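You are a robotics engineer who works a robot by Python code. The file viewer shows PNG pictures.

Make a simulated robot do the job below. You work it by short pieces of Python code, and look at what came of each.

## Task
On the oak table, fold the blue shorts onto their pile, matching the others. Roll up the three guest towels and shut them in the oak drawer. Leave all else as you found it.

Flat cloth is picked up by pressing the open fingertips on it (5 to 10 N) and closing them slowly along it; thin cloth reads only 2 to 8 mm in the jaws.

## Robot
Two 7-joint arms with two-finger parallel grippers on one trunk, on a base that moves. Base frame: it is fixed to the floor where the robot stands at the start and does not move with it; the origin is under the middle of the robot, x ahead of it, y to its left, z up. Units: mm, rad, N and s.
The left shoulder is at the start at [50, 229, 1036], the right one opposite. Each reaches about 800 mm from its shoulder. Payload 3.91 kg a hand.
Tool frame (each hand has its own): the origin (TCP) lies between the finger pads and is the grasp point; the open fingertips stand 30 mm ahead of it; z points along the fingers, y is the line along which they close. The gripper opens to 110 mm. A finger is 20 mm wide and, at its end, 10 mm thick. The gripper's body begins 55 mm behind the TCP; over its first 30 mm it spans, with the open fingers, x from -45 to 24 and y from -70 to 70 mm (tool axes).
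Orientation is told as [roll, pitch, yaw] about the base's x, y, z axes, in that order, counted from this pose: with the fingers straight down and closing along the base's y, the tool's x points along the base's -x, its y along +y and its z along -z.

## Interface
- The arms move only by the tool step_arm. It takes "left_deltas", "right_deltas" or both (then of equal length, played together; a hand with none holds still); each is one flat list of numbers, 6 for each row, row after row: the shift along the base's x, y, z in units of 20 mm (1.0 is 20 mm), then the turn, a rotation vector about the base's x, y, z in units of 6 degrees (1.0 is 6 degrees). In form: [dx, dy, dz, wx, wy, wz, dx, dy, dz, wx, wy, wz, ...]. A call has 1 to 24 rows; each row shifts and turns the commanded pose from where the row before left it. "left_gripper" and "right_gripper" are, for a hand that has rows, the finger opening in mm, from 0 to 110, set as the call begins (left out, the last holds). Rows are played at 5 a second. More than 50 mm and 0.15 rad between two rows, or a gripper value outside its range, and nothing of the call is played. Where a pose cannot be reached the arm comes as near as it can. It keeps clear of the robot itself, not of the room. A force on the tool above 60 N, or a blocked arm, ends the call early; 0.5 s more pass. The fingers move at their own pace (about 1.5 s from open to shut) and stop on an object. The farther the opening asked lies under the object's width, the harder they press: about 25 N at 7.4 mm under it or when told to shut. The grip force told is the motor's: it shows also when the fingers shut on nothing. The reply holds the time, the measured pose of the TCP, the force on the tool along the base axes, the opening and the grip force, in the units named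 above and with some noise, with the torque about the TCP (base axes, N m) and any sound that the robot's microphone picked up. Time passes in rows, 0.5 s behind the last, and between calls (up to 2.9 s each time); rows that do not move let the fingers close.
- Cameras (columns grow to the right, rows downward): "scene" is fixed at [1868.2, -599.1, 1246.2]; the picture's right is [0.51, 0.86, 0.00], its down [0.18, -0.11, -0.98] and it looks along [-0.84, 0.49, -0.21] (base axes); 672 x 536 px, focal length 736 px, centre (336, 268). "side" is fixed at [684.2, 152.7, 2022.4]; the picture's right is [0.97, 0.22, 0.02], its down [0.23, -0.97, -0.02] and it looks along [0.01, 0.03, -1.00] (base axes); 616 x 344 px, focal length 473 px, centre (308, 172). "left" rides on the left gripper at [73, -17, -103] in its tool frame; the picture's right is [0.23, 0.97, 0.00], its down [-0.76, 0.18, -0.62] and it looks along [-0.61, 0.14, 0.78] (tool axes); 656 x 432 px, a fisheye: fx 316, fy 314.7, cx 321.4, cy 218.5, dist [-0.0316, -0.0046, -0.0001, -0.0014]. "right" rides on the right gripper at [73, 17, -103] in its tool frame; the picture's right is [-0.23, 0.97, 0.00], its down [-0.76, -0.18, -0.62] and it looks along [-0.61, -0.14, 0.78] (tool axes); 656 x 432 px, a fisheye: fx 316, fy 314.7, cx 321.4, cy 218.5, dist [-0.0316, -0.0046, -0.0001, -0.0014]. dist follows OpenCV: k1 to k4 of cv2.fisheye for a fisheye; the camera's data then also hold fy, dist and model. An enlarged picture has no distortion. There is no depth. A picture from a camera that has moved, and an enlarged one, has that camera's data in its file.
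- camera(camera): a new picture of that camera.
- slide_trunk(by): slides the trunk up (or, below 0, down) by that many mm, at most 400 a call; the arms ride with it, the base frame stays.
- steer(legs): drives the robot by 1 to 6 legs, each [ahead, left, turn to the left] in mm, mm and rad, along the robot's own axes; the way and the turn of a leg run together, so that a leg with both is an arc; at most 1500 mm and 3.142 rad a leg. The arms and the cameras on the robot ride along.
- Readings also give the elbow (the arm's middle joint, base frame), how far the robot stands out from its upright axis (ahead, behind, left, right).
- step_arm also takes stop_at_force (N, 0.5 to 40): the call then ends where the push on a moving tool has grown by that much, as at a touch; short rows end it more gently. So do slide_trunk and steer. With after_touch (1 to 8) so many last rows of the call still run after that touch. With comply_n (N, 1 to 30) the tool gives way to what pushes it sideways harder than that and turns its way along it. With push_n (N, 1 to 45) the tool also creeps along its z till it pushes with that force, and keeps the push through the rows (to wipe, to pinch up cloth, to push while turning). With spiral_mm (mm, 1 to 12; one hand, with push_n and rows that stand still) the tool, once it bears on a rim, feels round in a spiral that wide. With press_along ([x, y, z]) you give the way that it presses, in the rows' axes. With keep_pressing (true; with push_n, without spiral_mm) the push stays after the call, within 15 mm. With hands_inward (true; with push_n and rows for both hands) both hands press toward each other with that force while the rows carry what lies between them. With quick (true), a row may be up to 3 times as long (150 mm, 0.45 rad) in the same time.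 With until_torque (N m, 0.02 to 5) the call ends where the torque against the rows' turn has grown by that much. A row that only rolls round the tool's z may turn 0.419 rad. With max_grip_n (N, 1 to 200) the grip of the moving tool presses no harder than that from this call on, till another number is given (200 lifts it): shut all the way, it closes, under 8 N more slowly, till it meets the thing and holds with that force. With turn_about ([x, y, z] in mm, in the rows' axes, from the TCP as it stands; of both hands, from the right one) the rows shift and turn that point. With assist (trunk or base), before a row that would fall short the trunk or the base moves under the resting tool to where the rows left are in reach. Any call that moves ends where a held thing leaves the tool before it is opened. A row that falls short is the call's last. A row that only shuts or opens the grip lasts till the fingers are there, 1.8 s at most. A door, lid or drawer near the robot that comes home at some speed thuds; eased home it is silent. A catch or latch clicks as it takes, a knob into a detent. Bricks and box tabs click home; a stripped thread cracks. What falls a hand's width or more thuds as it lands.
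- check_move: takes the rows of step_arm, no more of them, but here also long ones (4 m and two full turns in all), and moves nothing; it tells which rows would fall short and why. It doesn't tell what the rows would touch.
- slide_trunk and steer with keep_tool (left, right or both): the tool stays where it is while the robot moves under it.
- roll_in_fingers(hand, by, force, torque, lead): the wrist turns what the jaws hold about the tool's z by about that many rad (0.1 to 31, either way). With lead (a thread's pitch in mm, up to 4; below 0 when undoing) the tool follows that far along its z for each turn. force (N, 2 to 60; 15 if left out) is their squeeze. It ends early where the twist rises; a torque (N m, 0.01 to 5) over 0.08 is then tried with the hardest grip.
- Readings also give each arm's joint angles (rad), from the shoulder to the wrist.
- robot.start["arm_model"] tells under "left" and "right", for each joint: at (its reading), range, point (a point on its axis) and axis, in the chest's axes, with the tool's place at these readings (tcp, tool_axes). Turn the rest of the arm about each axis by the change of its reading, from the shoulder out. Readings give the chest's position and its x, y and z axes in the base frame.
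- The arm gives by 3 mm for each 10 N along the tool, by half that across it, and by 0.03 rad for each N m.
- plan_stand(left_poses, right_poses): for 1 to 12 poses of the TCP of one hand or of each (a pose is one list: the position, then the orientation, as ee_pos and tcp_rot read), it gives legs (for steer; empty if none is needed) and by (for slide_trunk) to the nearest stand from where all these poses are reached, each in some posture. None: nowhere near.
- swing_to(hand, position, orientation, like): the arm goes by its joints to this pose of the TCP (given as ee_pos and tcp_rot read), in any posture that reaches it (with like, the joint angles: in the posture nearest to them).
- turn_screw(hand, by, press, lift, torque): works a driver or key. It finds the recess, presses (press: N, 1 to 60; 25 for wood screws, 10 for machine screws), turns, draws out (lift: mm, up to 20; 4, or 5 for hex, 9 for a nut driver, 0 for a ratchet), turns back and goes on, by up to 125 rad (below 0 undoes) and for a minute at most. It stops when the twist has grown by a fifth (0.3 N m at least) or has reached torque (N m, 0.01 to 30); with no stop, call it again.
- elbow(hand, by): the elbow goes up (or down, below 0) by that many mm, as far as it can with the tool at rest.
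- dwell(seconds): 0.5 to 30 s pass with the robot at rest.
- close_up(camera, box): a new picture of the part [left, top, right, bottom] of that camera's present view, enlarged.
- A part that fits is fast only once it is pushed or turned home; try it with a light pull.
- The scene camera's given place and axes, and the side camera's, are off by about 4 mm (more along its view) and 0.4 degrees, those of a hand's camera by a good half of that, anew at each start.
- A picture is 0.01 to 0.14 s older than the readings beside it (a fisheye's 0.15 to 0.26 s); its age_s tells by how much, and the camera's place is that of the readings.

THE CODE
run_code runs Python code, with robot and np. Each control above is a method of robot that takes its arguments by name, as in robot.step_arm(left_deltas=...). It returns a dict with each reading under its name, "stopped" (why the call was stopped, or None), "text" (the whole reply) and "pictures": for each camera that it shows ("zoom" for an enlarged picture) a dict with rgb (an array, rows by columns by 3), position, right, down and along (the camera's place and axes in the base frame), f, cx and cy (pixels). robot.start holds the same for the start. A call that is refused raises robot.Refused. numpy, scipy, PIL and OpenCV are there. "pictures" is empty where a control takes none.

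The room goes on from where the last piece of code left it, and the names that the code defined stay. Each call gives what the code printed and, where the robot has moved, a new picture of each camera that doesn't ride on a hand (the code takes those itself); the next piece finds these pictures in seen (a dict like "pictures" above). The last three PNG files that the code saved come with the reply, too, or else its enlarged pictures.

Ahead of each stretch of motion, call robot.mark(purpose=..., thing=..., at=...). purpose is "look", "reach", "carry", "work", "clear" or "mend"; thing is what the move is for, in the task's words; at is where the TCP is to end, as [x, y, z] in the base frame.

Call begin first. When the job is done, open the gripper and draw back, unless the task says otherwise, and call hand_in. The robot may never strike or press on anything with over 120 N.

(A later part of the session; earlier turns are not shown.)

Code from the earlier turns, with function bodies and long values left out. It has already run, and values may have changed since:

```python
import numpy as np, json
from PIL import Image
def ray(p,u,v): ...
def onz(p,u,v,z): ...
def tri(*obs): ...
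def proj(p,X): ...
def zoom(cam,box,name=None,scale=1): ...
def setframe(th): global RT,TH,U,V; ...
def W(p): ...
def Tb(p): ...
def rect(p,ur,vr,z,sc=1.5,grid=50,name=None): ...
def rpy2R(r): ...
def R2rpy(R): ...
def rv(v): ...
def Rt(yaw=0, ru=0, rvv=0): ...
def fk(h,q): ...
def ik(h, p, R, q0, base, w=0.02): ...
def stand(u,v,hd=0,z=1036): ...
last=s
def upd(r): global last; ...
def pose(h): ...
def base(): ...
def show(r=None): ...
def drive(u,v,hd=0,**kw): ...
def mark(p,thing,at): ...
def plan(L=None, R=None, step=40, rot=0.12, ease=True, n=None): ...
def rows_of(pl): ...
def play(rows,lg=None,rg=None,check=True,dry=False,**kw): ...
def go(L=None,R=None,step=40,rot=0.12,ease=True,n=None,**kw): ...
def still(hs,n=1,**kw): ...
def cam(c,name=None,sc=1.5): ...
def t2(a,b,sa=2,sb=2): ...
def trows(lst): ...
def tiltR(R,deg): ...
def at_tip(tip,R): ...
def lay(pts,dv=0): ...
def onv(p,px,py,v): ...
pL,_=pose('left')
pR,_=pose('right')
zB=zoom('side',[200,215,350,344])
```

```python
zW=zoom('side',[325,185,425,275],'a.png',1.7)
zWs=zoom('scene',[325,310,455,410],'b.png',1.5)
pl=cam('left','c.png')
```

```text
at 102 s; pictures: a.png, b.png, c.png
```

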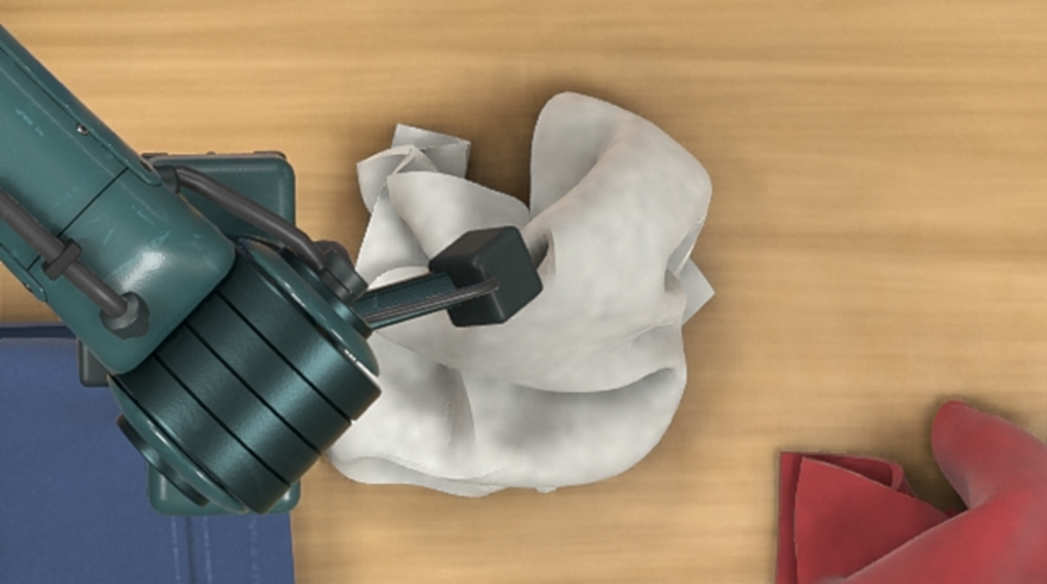

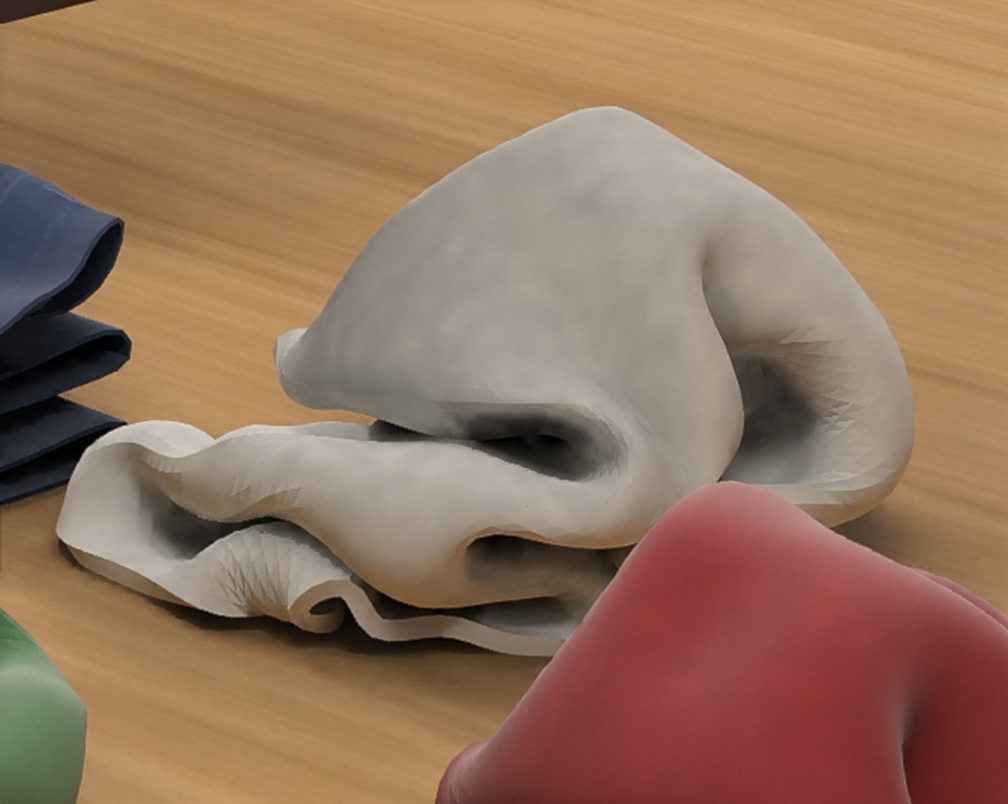

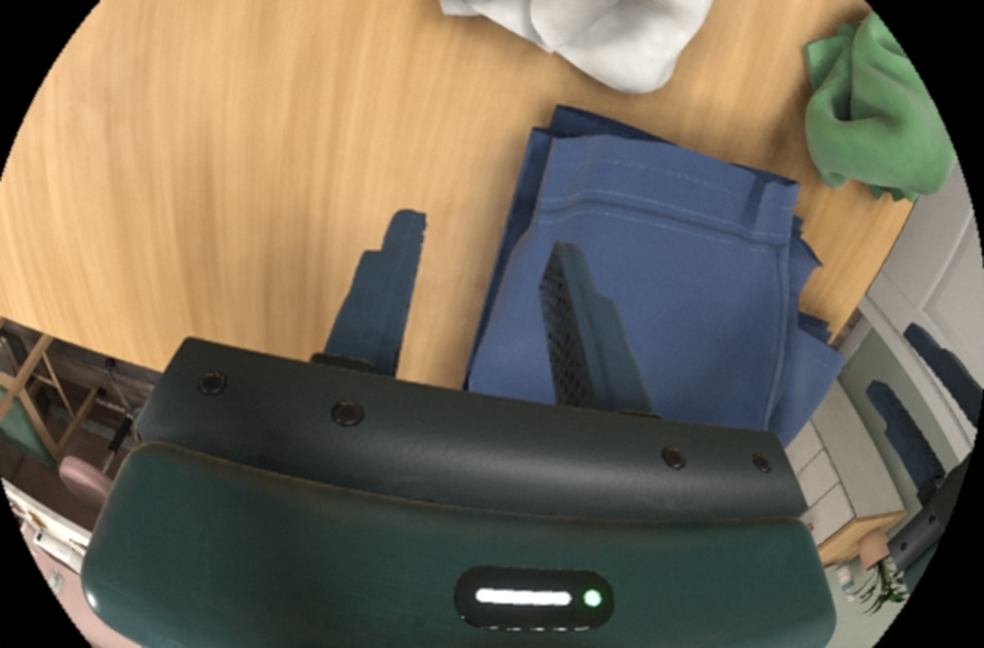

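```python
zG=zoom('right',[60,35,280,230],'a.png',1.6)
zR=zoom('side',[395,238,495,318],'b.png',1.7)
zRs=zoom('scene',[345,360,500,465],'c.png',1.5)
```

```text
at 102 s; pictures: a.png, b.png, c.png
```

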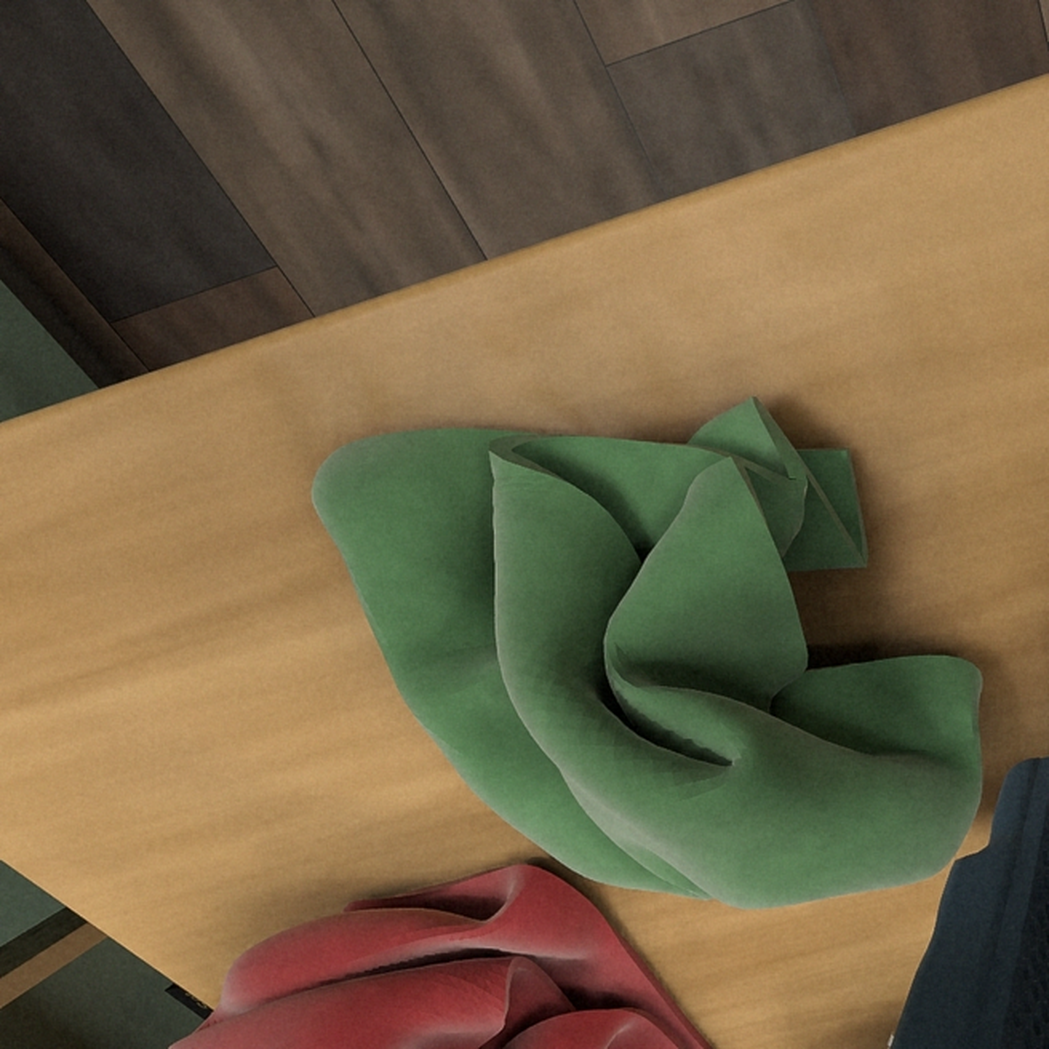

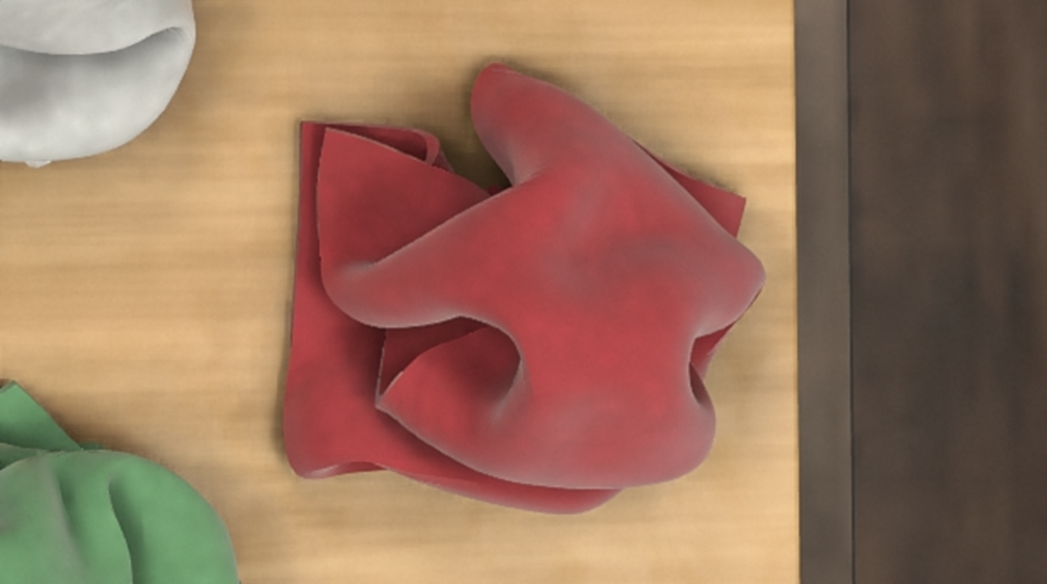

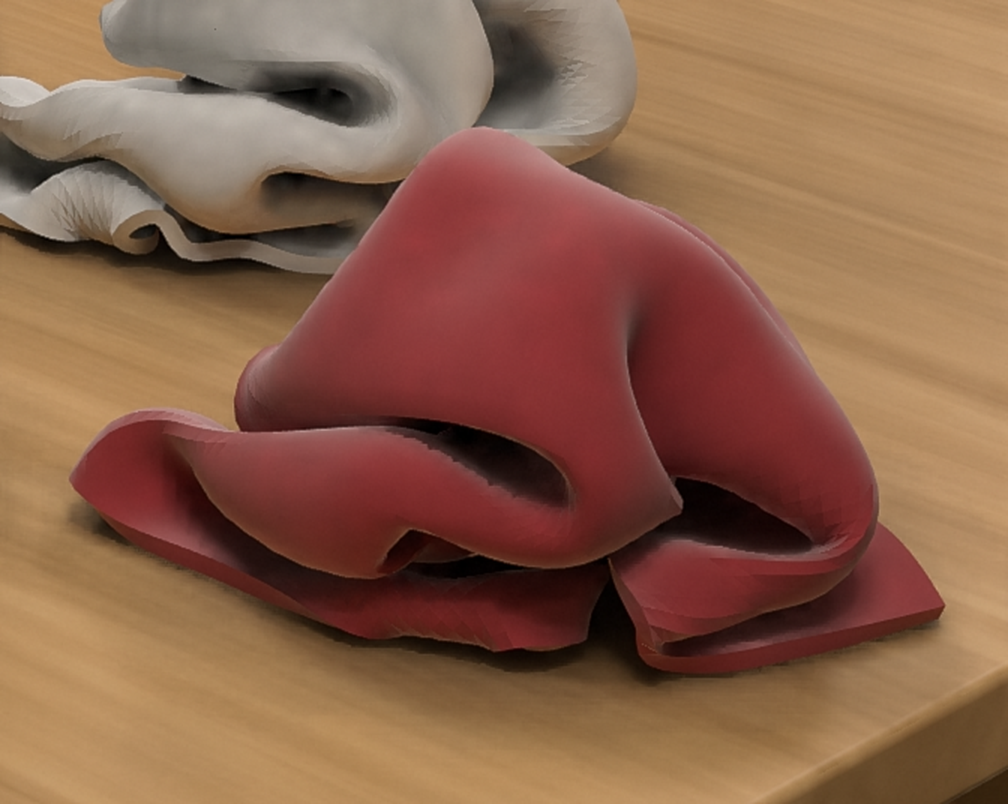

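```python
mark('reach','guest towel',(845,-85,870))
drive(262,170);show()
zW=zoom('side',[335,188,415,268],'a.png',1.7)
zP=zoom('side',[200,215,360,344],'b.png',1.5)
```

```text
L [805.8 319.8 957.5] z [-0.  0. -1.] y [ 0.01 -1.   -0.  ] F [ 0.5  0.6 -0.2] w 40.5 g 0.0 q [ 1.24  0.42 -1.45  1.22  1.29 -1.45 -2.35]
R [813.1  82.2 954.9] z [-0.07  0.   -1.  ] y [-1.   -0.01  0.07] F [-1.1 -0.4 -0.9] w 29.9 g 0.1 q [ 1.28  0.26 -1.51  1.02 -1.75  1.46  2.34]
base [256.4 174.2] 0.4 chest z 1281.2 t 106.5 stopped None
  >> stops so far: 1
at 106 s; pictures: scene, side, a.png, b.png
```

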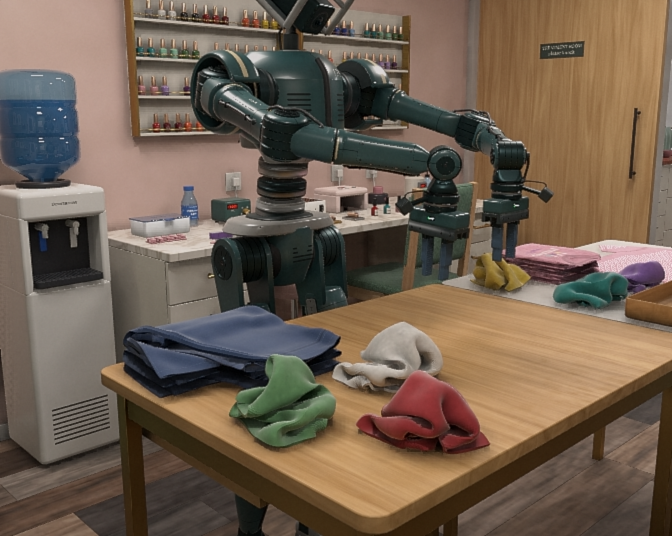

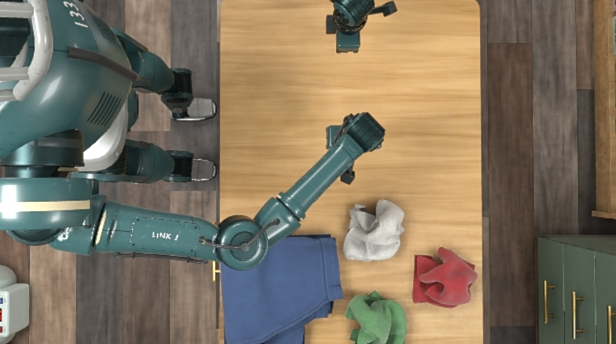

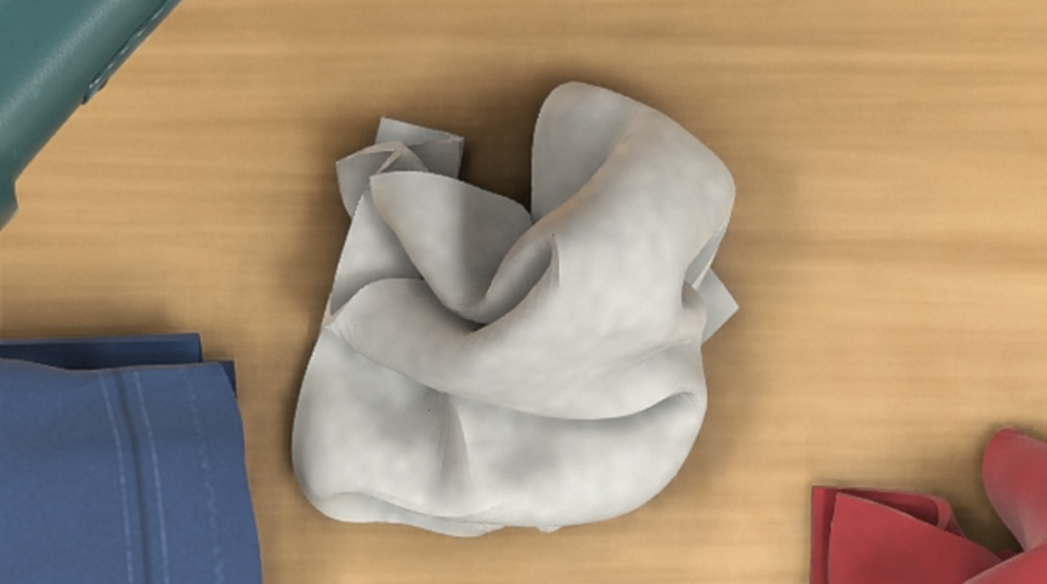

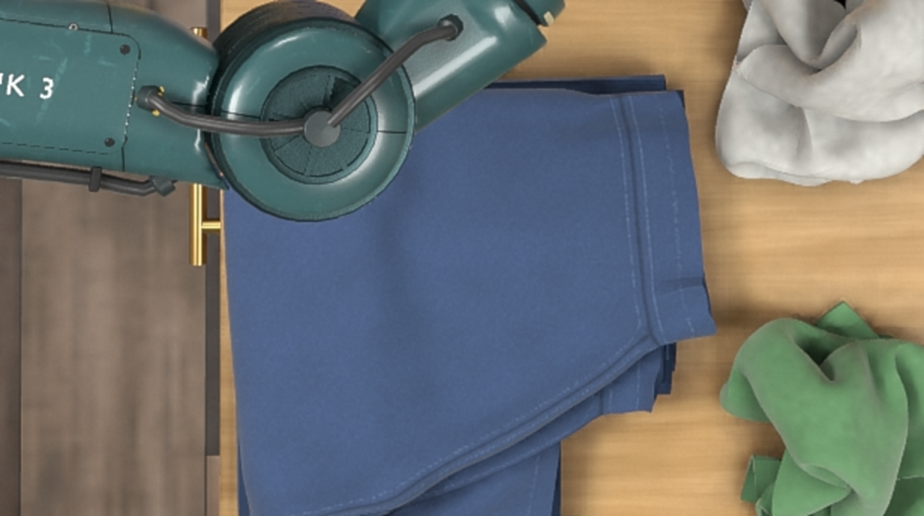

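```python
go(R=[((800,50,950),Rt(-180)),((825,-15,925),Rt(-90))],rot=0.145,rg=40);show()
pr=cam('right','a.png')
c=proj(pr,W([850,-85,820]))[0];print(c)
zH=zoom('right',[int(c[0]-90),int(c[1]-80),int(c[0]+110),int(c[1]+60)],'b.png',1.6)
```

```text
L [805.6 319.1 957.7] z [-0.  0. -1.] y [ 0.01 -1.   -0.  ] F [0.3 0.8 0. ] w 40.5 g 0.0 q [ 1.24  0.42 -1.45  1.22  1.29 -1.45 -2.35]
R [824.7 -15.3 925.6] z [-0.  0. -1.] y [ 1. -0. -0.] F [-1.1 -0.3 -0.5] w 40.0 g 0.2 q [ 1.3   0.46 -1.64  1.08 -1.7   1.29 -0.92]
base [256.2 174.1] 0.4 chest z 1281.2 t 111.6 stopped None
  >> right joints allow a turn about the tool's z of: [3.84, -2.094] | stops so far: 1
[373.28 189.6 ]
at 112 s; pictures: scene, side, a.png, b.png
```

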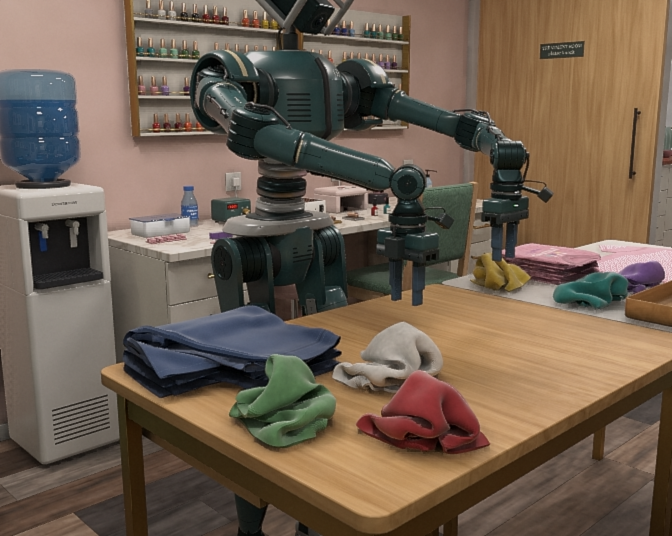

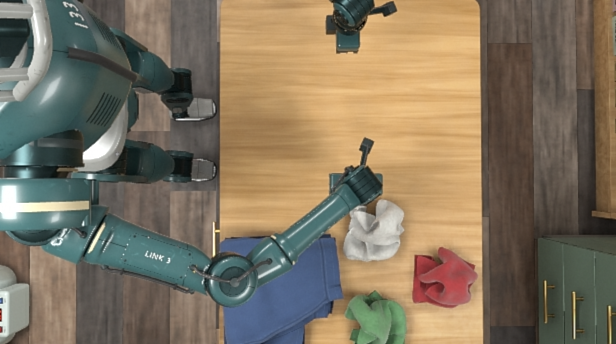

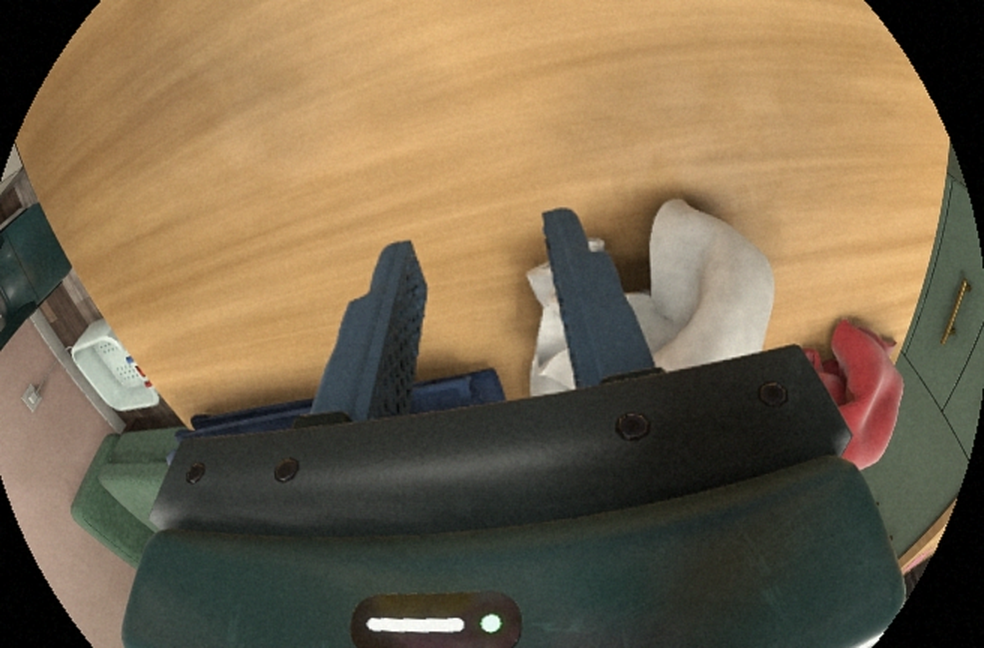

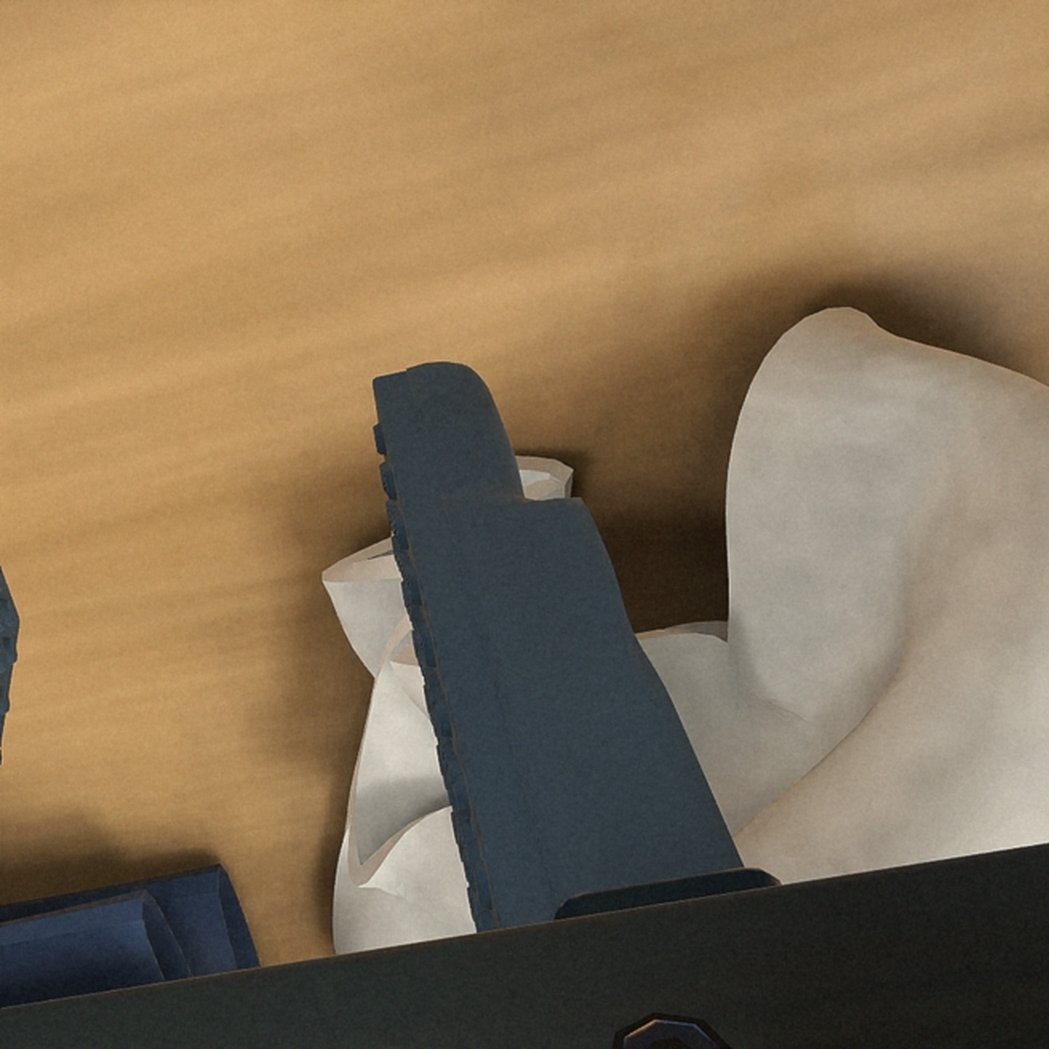

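```python
pl=cam('left');c=proj(pl,W([850,-75,815]))[0];print(c)
try: zL=zoom('left',[int(c[0]-35),int(c[1]-35),int(min(655,c[0]+35)),int(c[1]+35)],'a.png',1.4)
except Exception as e: print(e)
im=Image.fromarray(zW['rgb']).crop((180,50,330,200)).resize((900,900),Image.LANCZOS);im.save('b.png')
for px in[(380,120),(463,137),(338,162),(372,178),(395,145)]:
    print(px,Tb(onz(zW,px[0]/1.7,px[1]/1.7,810)).round(0))
def t3(a,b): 
    x,e=tri((zW,a[0]/1.7,a[1]/1.7),(zH,b[0]/1.6,b[1]/1.6));return Tb(x).round(0),e
print(t3((338,162),(323,578)),t3((463,137),(572,470)),t3((328,325),(358,888)))
```

```text
[615.77 176.9 ]
(380, 120) [845. -61. 810.]
(463, 137) [874. -67. 810.]
(338, 162) [830. -76. 810.]
(372, 178) [842. -82. 810.]
(395, 145) [850. -70. 810.]
(array([831., -76., 817.]), [2.5, 2.5]) (array([875., -67., 815.]), [2.0, 2.0]) (array([ 826., -131.,  837.]), [3.2, 3.2])
at 112 s; pictures: a.png, b.png
```

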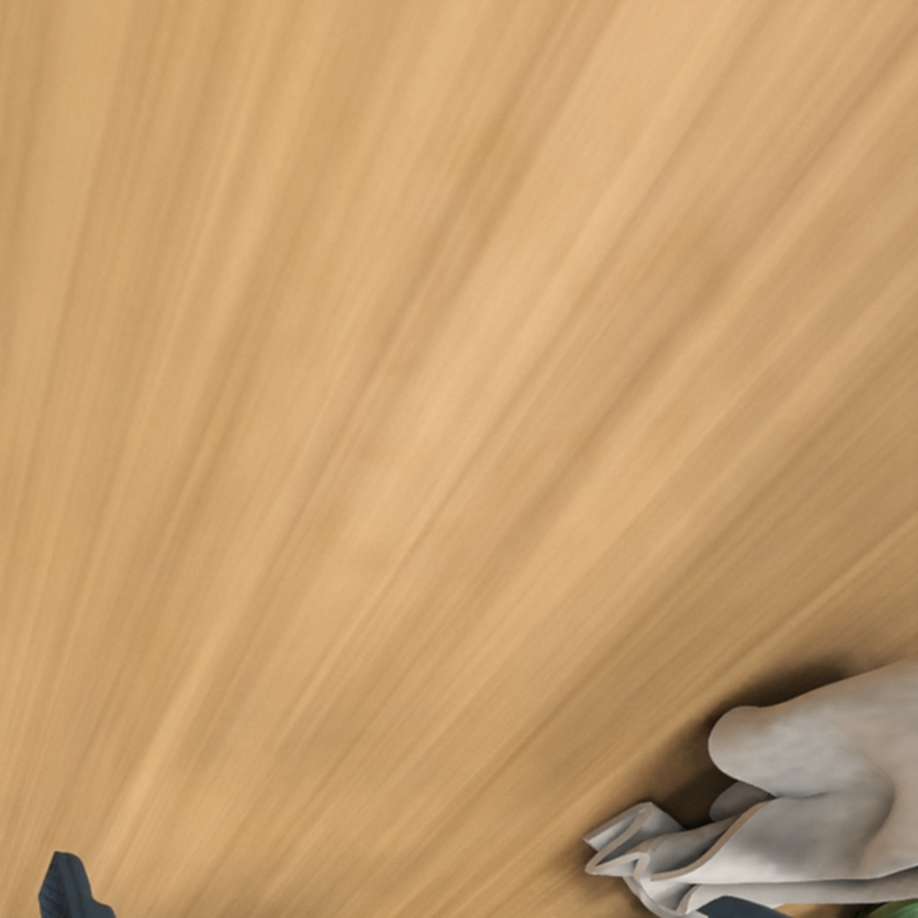

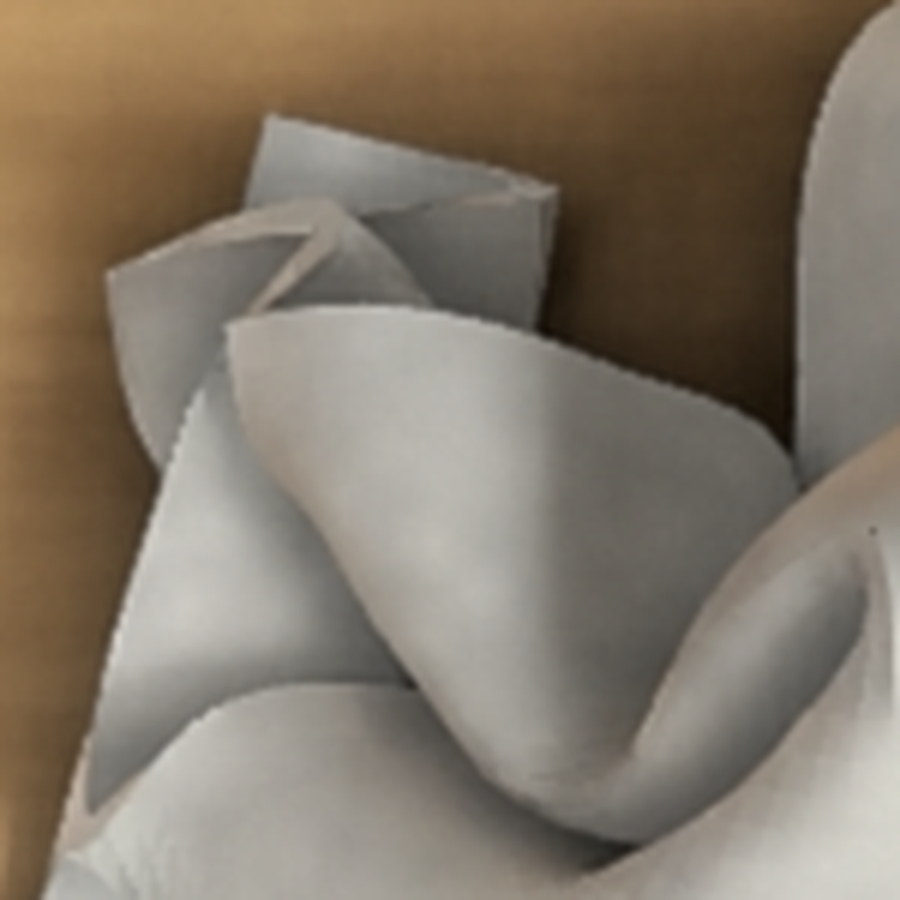

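```python
print(Tb(onz(zH,323/1.6,578/1.6,817)),Tb(onz(zH,572/1.6,470/1.6,815)))
go(R=[((858,-58,880),Rt(-100)),((862,-68,838),Rt(-102))],step=20,rg=48)
still(['right'],4,push_n=5);show()
pr=cam('right','a.png')
zH=zoom('right',[230,90,430,250],'b.png',1.5)
```

```text
[833.87 -77.32 817.  ] [877.14 -67.29 815.  ]
L [805.6 319.1 957.7] z [-0.  0. -1.] y [ 0.01 -1.   -0.  ] F [0.3 0.8 0.2] w 40.5 g 0.0 q [ 1.24  0.42 -1.45  1.22  1.29 -1.45 -2.35]
R [861.5 -68.2 828.6] z [ 0. -0. -1.] y [ 0.98 -0.2   0.  ] F [-1.2 -0.6 -0.7] w 48.1 g 0.0 q [ 1.13  0.1  -1.56  0.14 -1.6   1.12 -1.31]
base [256.2 174.1] 0.4 chest z 1281.2 t 114.8 stopped None
  >> right joints allow a turn about the tool's z of: [4.363, -1.745] | stops so far: 1
at 115 s; pictures: scene, side, a.png, b.png
```

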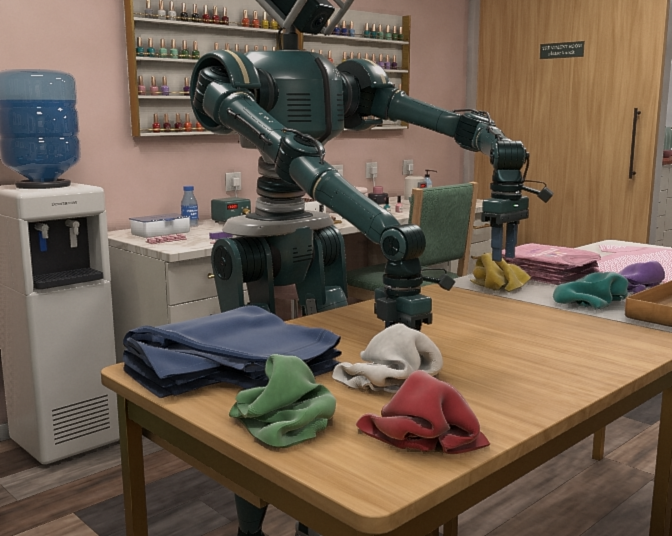

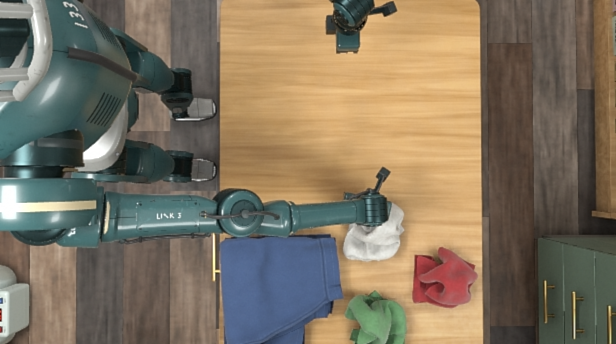

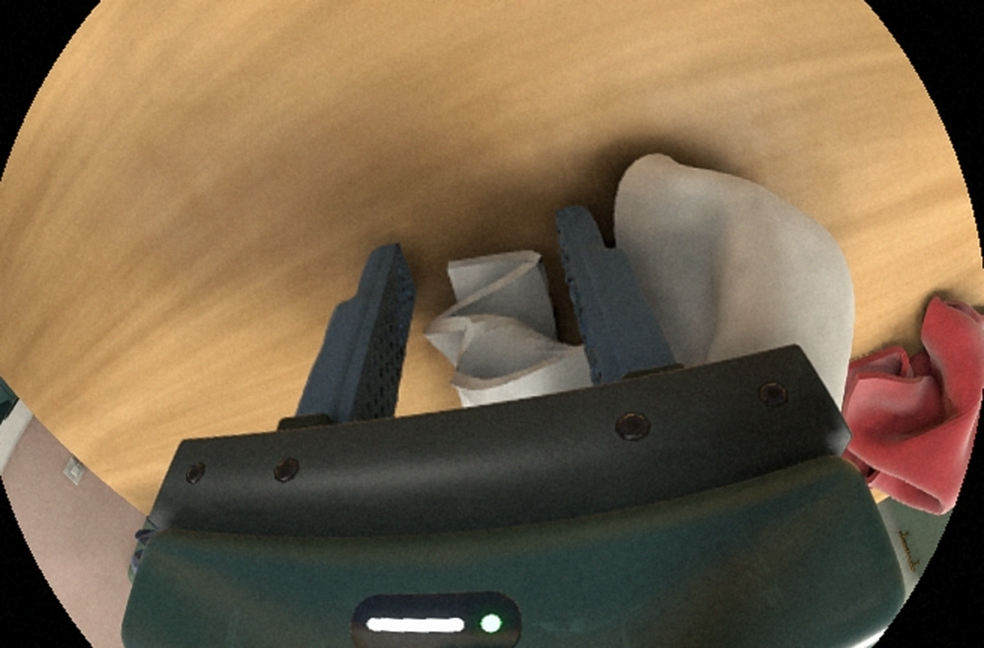

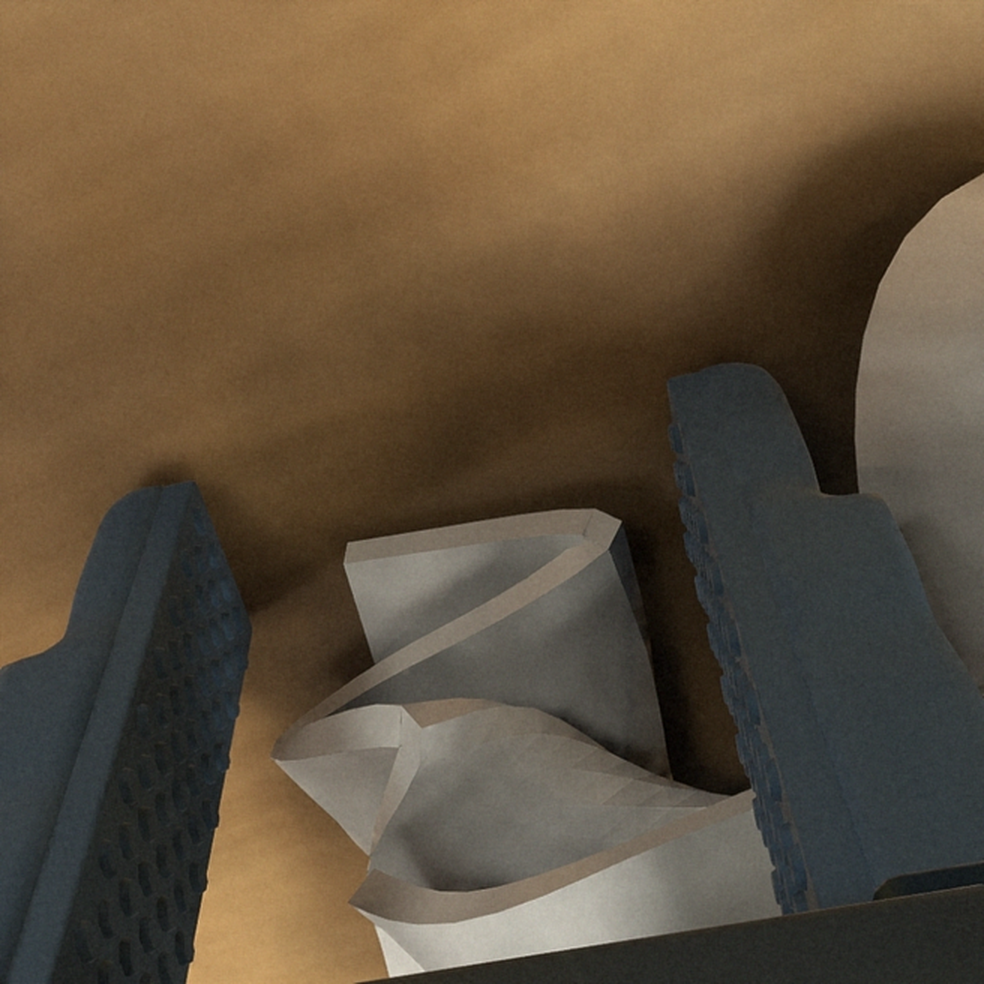

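```python
still(['right'],5,rg=0);show()
zH=zoom('right',[230,90,430,250],'b.png',1.5)
```

```text
L [805.6 319.1 957.7] z [-0.  0. -1.] y [ 0.01 -1.   -0.  ] F [0.7 0.7 0. ] w 40.5 g 0.1 q [ 1.24  0.42 -1.45  1.22  1.29 -1.45 -2.35]
R [861.4 -68.1 828.6] z [ 0. -0. -1.] y [ 0.98 -0.2   0.  ] F [-1.2 -0.3 -0.4] w 3.7 g 24.8 q [ 1.13  0.1  -1.56  0.14 -1.6   1.12 -1.31]
base [256.2 174.1] 0.4 chest z 1281.2 t 116.5 stopped None
  >> right joints allow a turn about the tool's z of: [4.363, -1.745] | stops so far: 1
at 117 s; pictures: scene, side, b.png
```

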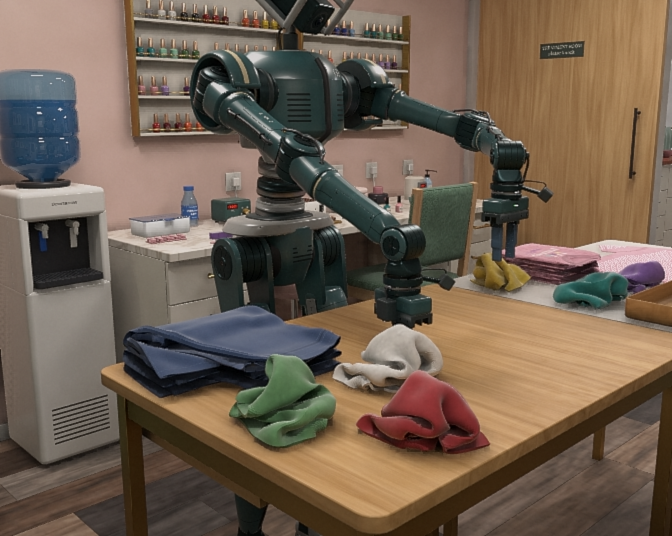

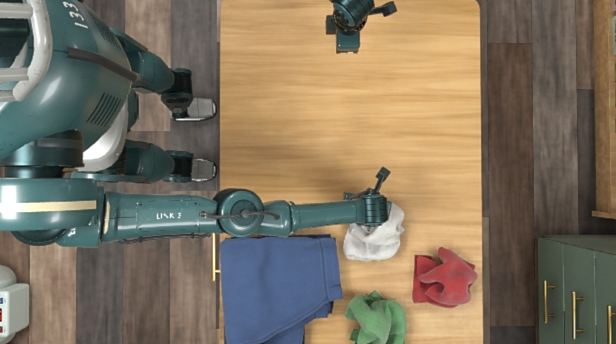

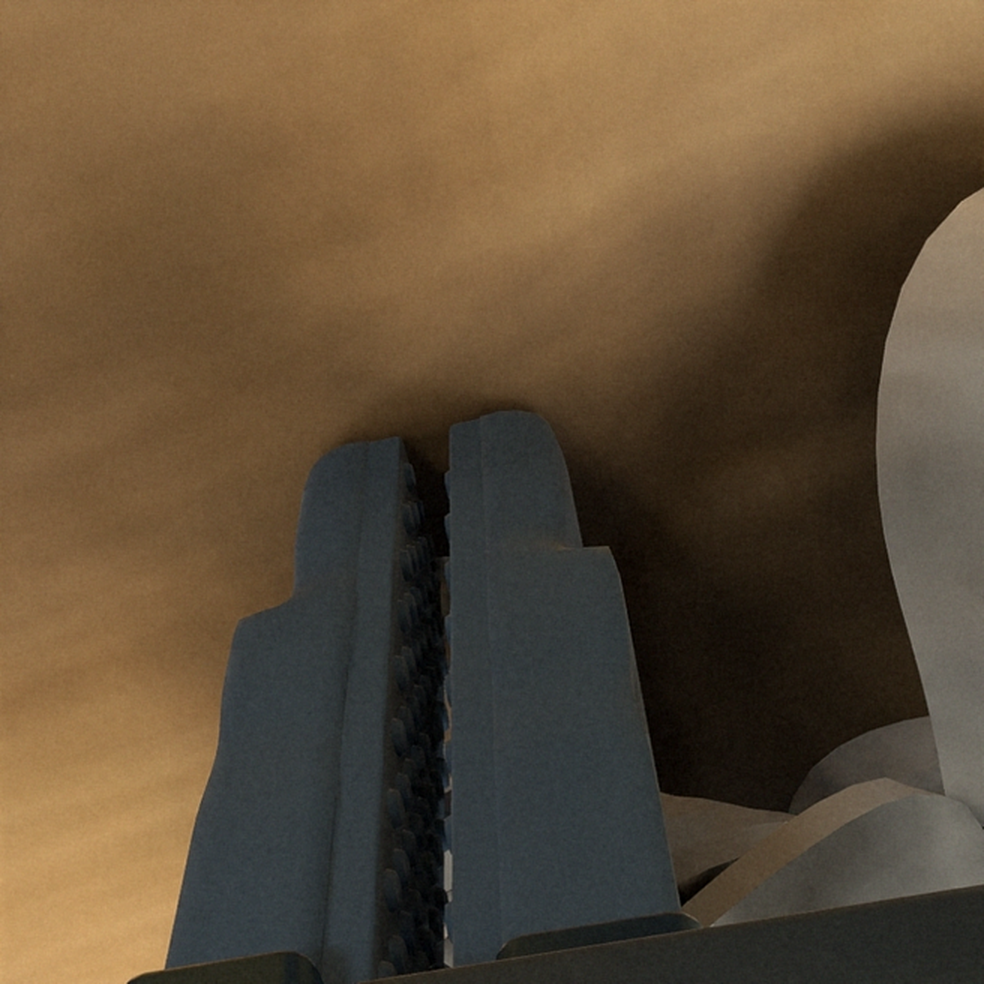

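```python
def ikt(h,p,R,q0,b=None,w=0.02):
    q,e1,e2=ik(h,W(p),R,np.array(q0,float),b or base(),w)
    bb=b or base();_,_,pts=fk(h,q);el=Tb(rv([0,0,bb[2]])@pts[3]+[bb[0],bb[1],bb[3]])
    return q,round(e1,1),round(e2,2),el.round(0)
qs=np.array([1.2,0.7,-1.4,1.6,-0.6,1.4,-1.5])
for zc in(1280,1130,1030):
  for uu in(600,750):
    b=(base()[0],base()[1],base()[2],zc)
    print(zc,uu,'L',*ikt('left',(uu,300,830),Rt(90,-60),qs,b),'  R',*ikt('right',(uu,50,830),Rt(-90,60),qs,b))
print(ikt('left',(700,400,1100),Rt(90,-70),qs))
print(ikt('right',(800,130,1400),Rt(-90,75),qs))
```

```text
1280 600 L [ 0.61  0.88 -1.45  1.54 -0.74  0.63 -1.91] 0.0 0.0 [ 427.  630. 1107.]   R [ 0.6   0.89 -1.45  1.55 -0.73  0.61 -1.91] 0.0 0.0 [ 431. -282. 1108.]
1280 750 L [ 0.83  0.51 -1.39  0.84 -0.68  1.   -1.95] 0.0 0.0 [ 512.  539. 1093.]   R [ 0.82  0.53 -1.39  0.87 -0.67  0.99 -1.94] 0.0 0.0 [ 514. -194. 1093.]
1130 600 L [ 0.95  1.14 -1.55  1.99 -0.87  0.58 -1.46] 0.0 0.0 [ 424.  677. 1044.]   R [ 0.95  1.15 -1.56  2.01 -0.87  0.57 -1.47] 0.0 0.0 [ 427. -329. 1046.]
1130 750 L [ 1.05  0.8  -1.44  1.39 -0.76  0.9  -1.54] 0.0 0.0 [ 505.  612. 1018.]   R [ 1.05  0.82 -1.44  1.41 -0.75  0.89 -1.54] 0.0 0.0 [ 508. -265. 1019.]
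1030 600 L [ 1.15  1.24 -1.48  2.17 -0.92  0.68 -1.17] 0.0 0.0 [411. 691. 983.]   R [ 1.14  1.26 -1.48  2.19 -0.92  0.67 -1.17] 0.0 0.0 [ 414. -343.  985.]
1030 750 L [ 1.23  0.89 -1.42  1.56 -0.78  0.94 -1.31] 0.0 0.0 [503. 632. 963.]   R [ 1.23  0.91 -1.42  1.58 -0.78  0.93 -1.31] 0.0 0.0 [ 505. -285.  964.]
(array([ 1.09,  1.18, -1.32,  1.63, -0.49,  1.1 , -1.61]), np.float64(0.0), np.float64(0.0), array([ 425.,  684., 1224.]))
(array([ 1.73,  0.59, -1.27,  1.24, -0.56,  1.1 , -0.93]), np.float64(0.0), np.float64(0.0), array([ 573., -210., 1330.]))
at 117 s; pictures: none, as the robot has not moved
```

```python
def swingpath(h,q1,n=8):
    q0=np.array(last[h+'_joint angles']);b=base()
    for f in np.linspace(0,1,n+1):
        p,Rm,pts=fk(h,q0+(q1-q0)*f);Rb=rv([0,0,b[2]]);o=np.array([b[0],b[1],b[3]])
        print(round(f,2),Tb(Rb@p+o).round(0),(RT.T@Rb@Rm)[:,2].round(2),'elbow',Tb(Rb@pts[3]+o).round(0))
def swing(h,p,R,like): return upd(robot.swing_to(hand=h,position=[float(x) for x in W(p)],orientation=[float(x) for x in R2rpy(R)],like=[float(x) for x in like]))
q1=ikt('left',(760,430,1100),Rt(90,-70),qs)[0];print(q1);swingpath('left',q1)
```

```text
[ 1.15  1.02 -1.29  1.28 -0.51  1.3  -1.63]
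0.0 [804. 319. 958.] [-0.  0. -1.] elbow [ 579.  515. 1189.]
0.12 [880. 344. 971.] [ 0.38 -0.06 -0.92] elbow [ 570.  536. 1189.]
0.25 [ 939.  368. 1011.] [ 0.69 -0.14 -0.71] elbow [ 559.  557. 1190.]
0.38 [ 970.  384. 1063.] [ 0.86 -0.25 -0.44] elbow [ 546.  577. 1192.]
0.5 [ 970.  388. 1112.] [ 0.89 -0.42 -0.19] elbow [ 533.  595. 1194.]
0.62 [ 941.  384. 1143.] [ 0.77 -0.63 -0.04] elbow [ 518.  613. 1198.]
0.75 [ 892.  383. 1149.] [ 0.56 -0.83 -0.03] elbow [ 502.  630. 1202.]
0.88 [ 829.  395. 1131.] [ 0.29 -0.94 -0.15] elbow [ 485.  645. 1207.]
1.0 [ 760.  430. 1100.] [ 0.   -0.94 -0.34] elbow [ 467.  659. 1213.]
at 117 s; pictures: none, as the robot has not moved
```

```python
mark('reach','guest towel',(760,430,1100))
swing('left',(760,430,1100),Rt(90,-70),q1)
mark('work','guest towel',(790,110,1330))
go(R=[((852,-40,900),Rt(-100,10)),((825,40,1060),Rt(-93,40)),((790,110,1300),Rt(-90,70))],step=30);show()
pl=cam('left','a.png')
zA=zoom('scene',[330,60,570,360],'b.png',1.6)
```

```text
L [ 760.   429.8 1100. ] z [-0.   -0.94 -0.34] y [-1.  0. -0.] F [-0.1  0.7 -0.3] w 40.5 g 0.1 q [ 1.12  1.03 -1.27  1.29 -0.52  1.3  -1.63]
R [ 790.5  110.2 1299.8] z [ 0.    0.94 -0.34] y [ 1. -0. -0.] F [-1.  -3.4 -0.2] w 3.5 g 25.3 q [ 1.37  0.64 -0.97  1.42 -0.9   1.17 -0.87]
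base [256.2 174.1] 0.4 chest z 1282.2 t 124.9 stopped None
  >> right joints allow a turn about the tool's z of: [4.712, -2.269] | stops so far: 1
at 125 s; pictures: scene, side, a.png, b.png
```

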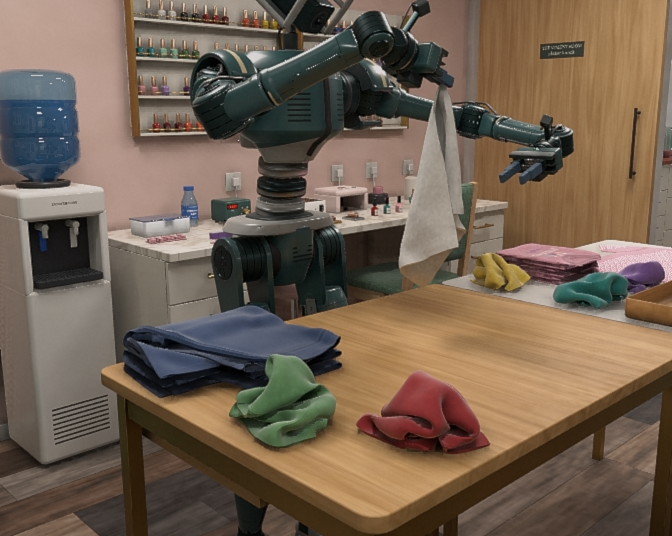

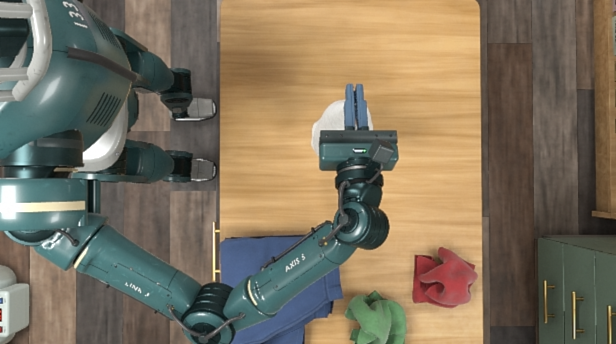

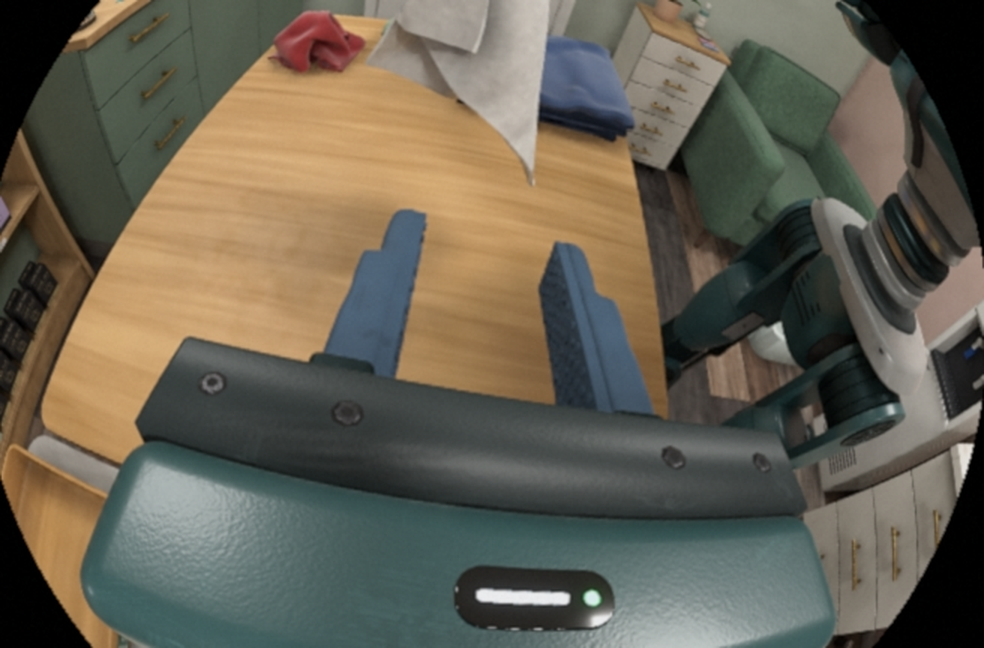

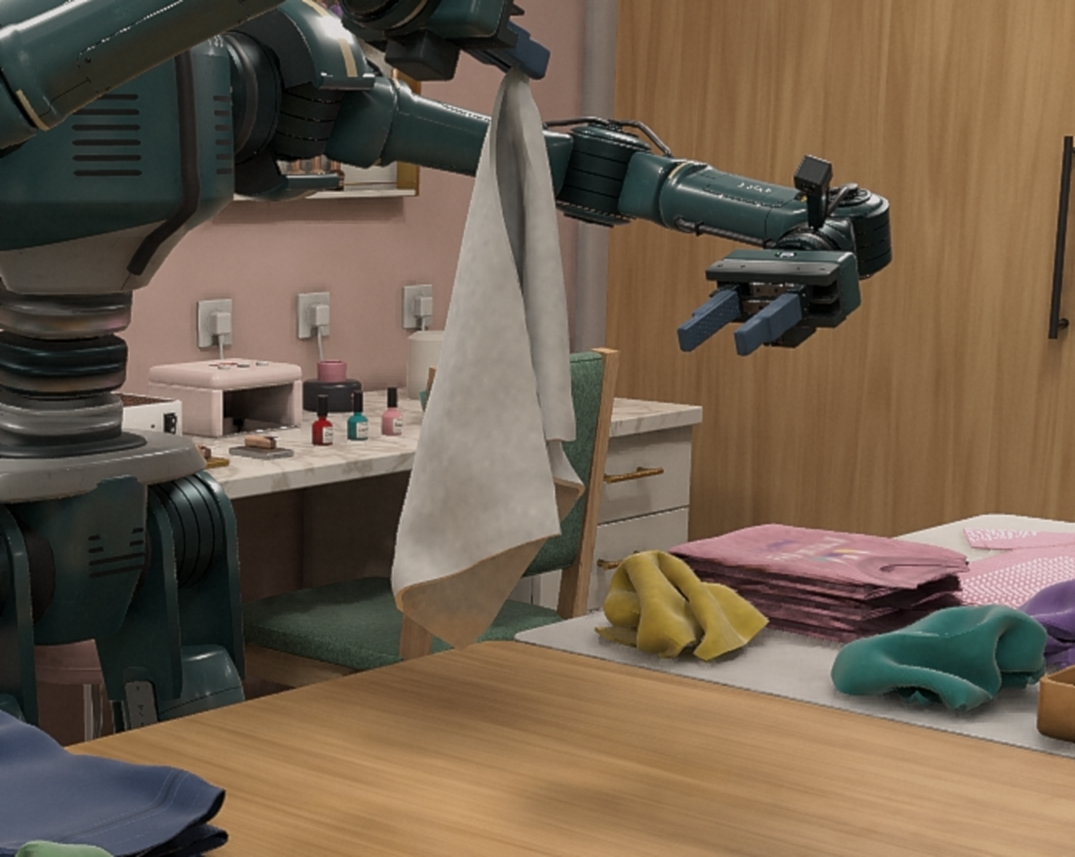

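```python
zL=zoom('left',[225,0,385,140],'a.png',1.5)
zA=zoom('scene',[385,170,485,300],'b.png',1.6)
print(Tb(last['right_ee_pos']))
```

```text
[ 790.45  110.21 1299.8 ]
at 129 s; pictures: a.png, b.png
```

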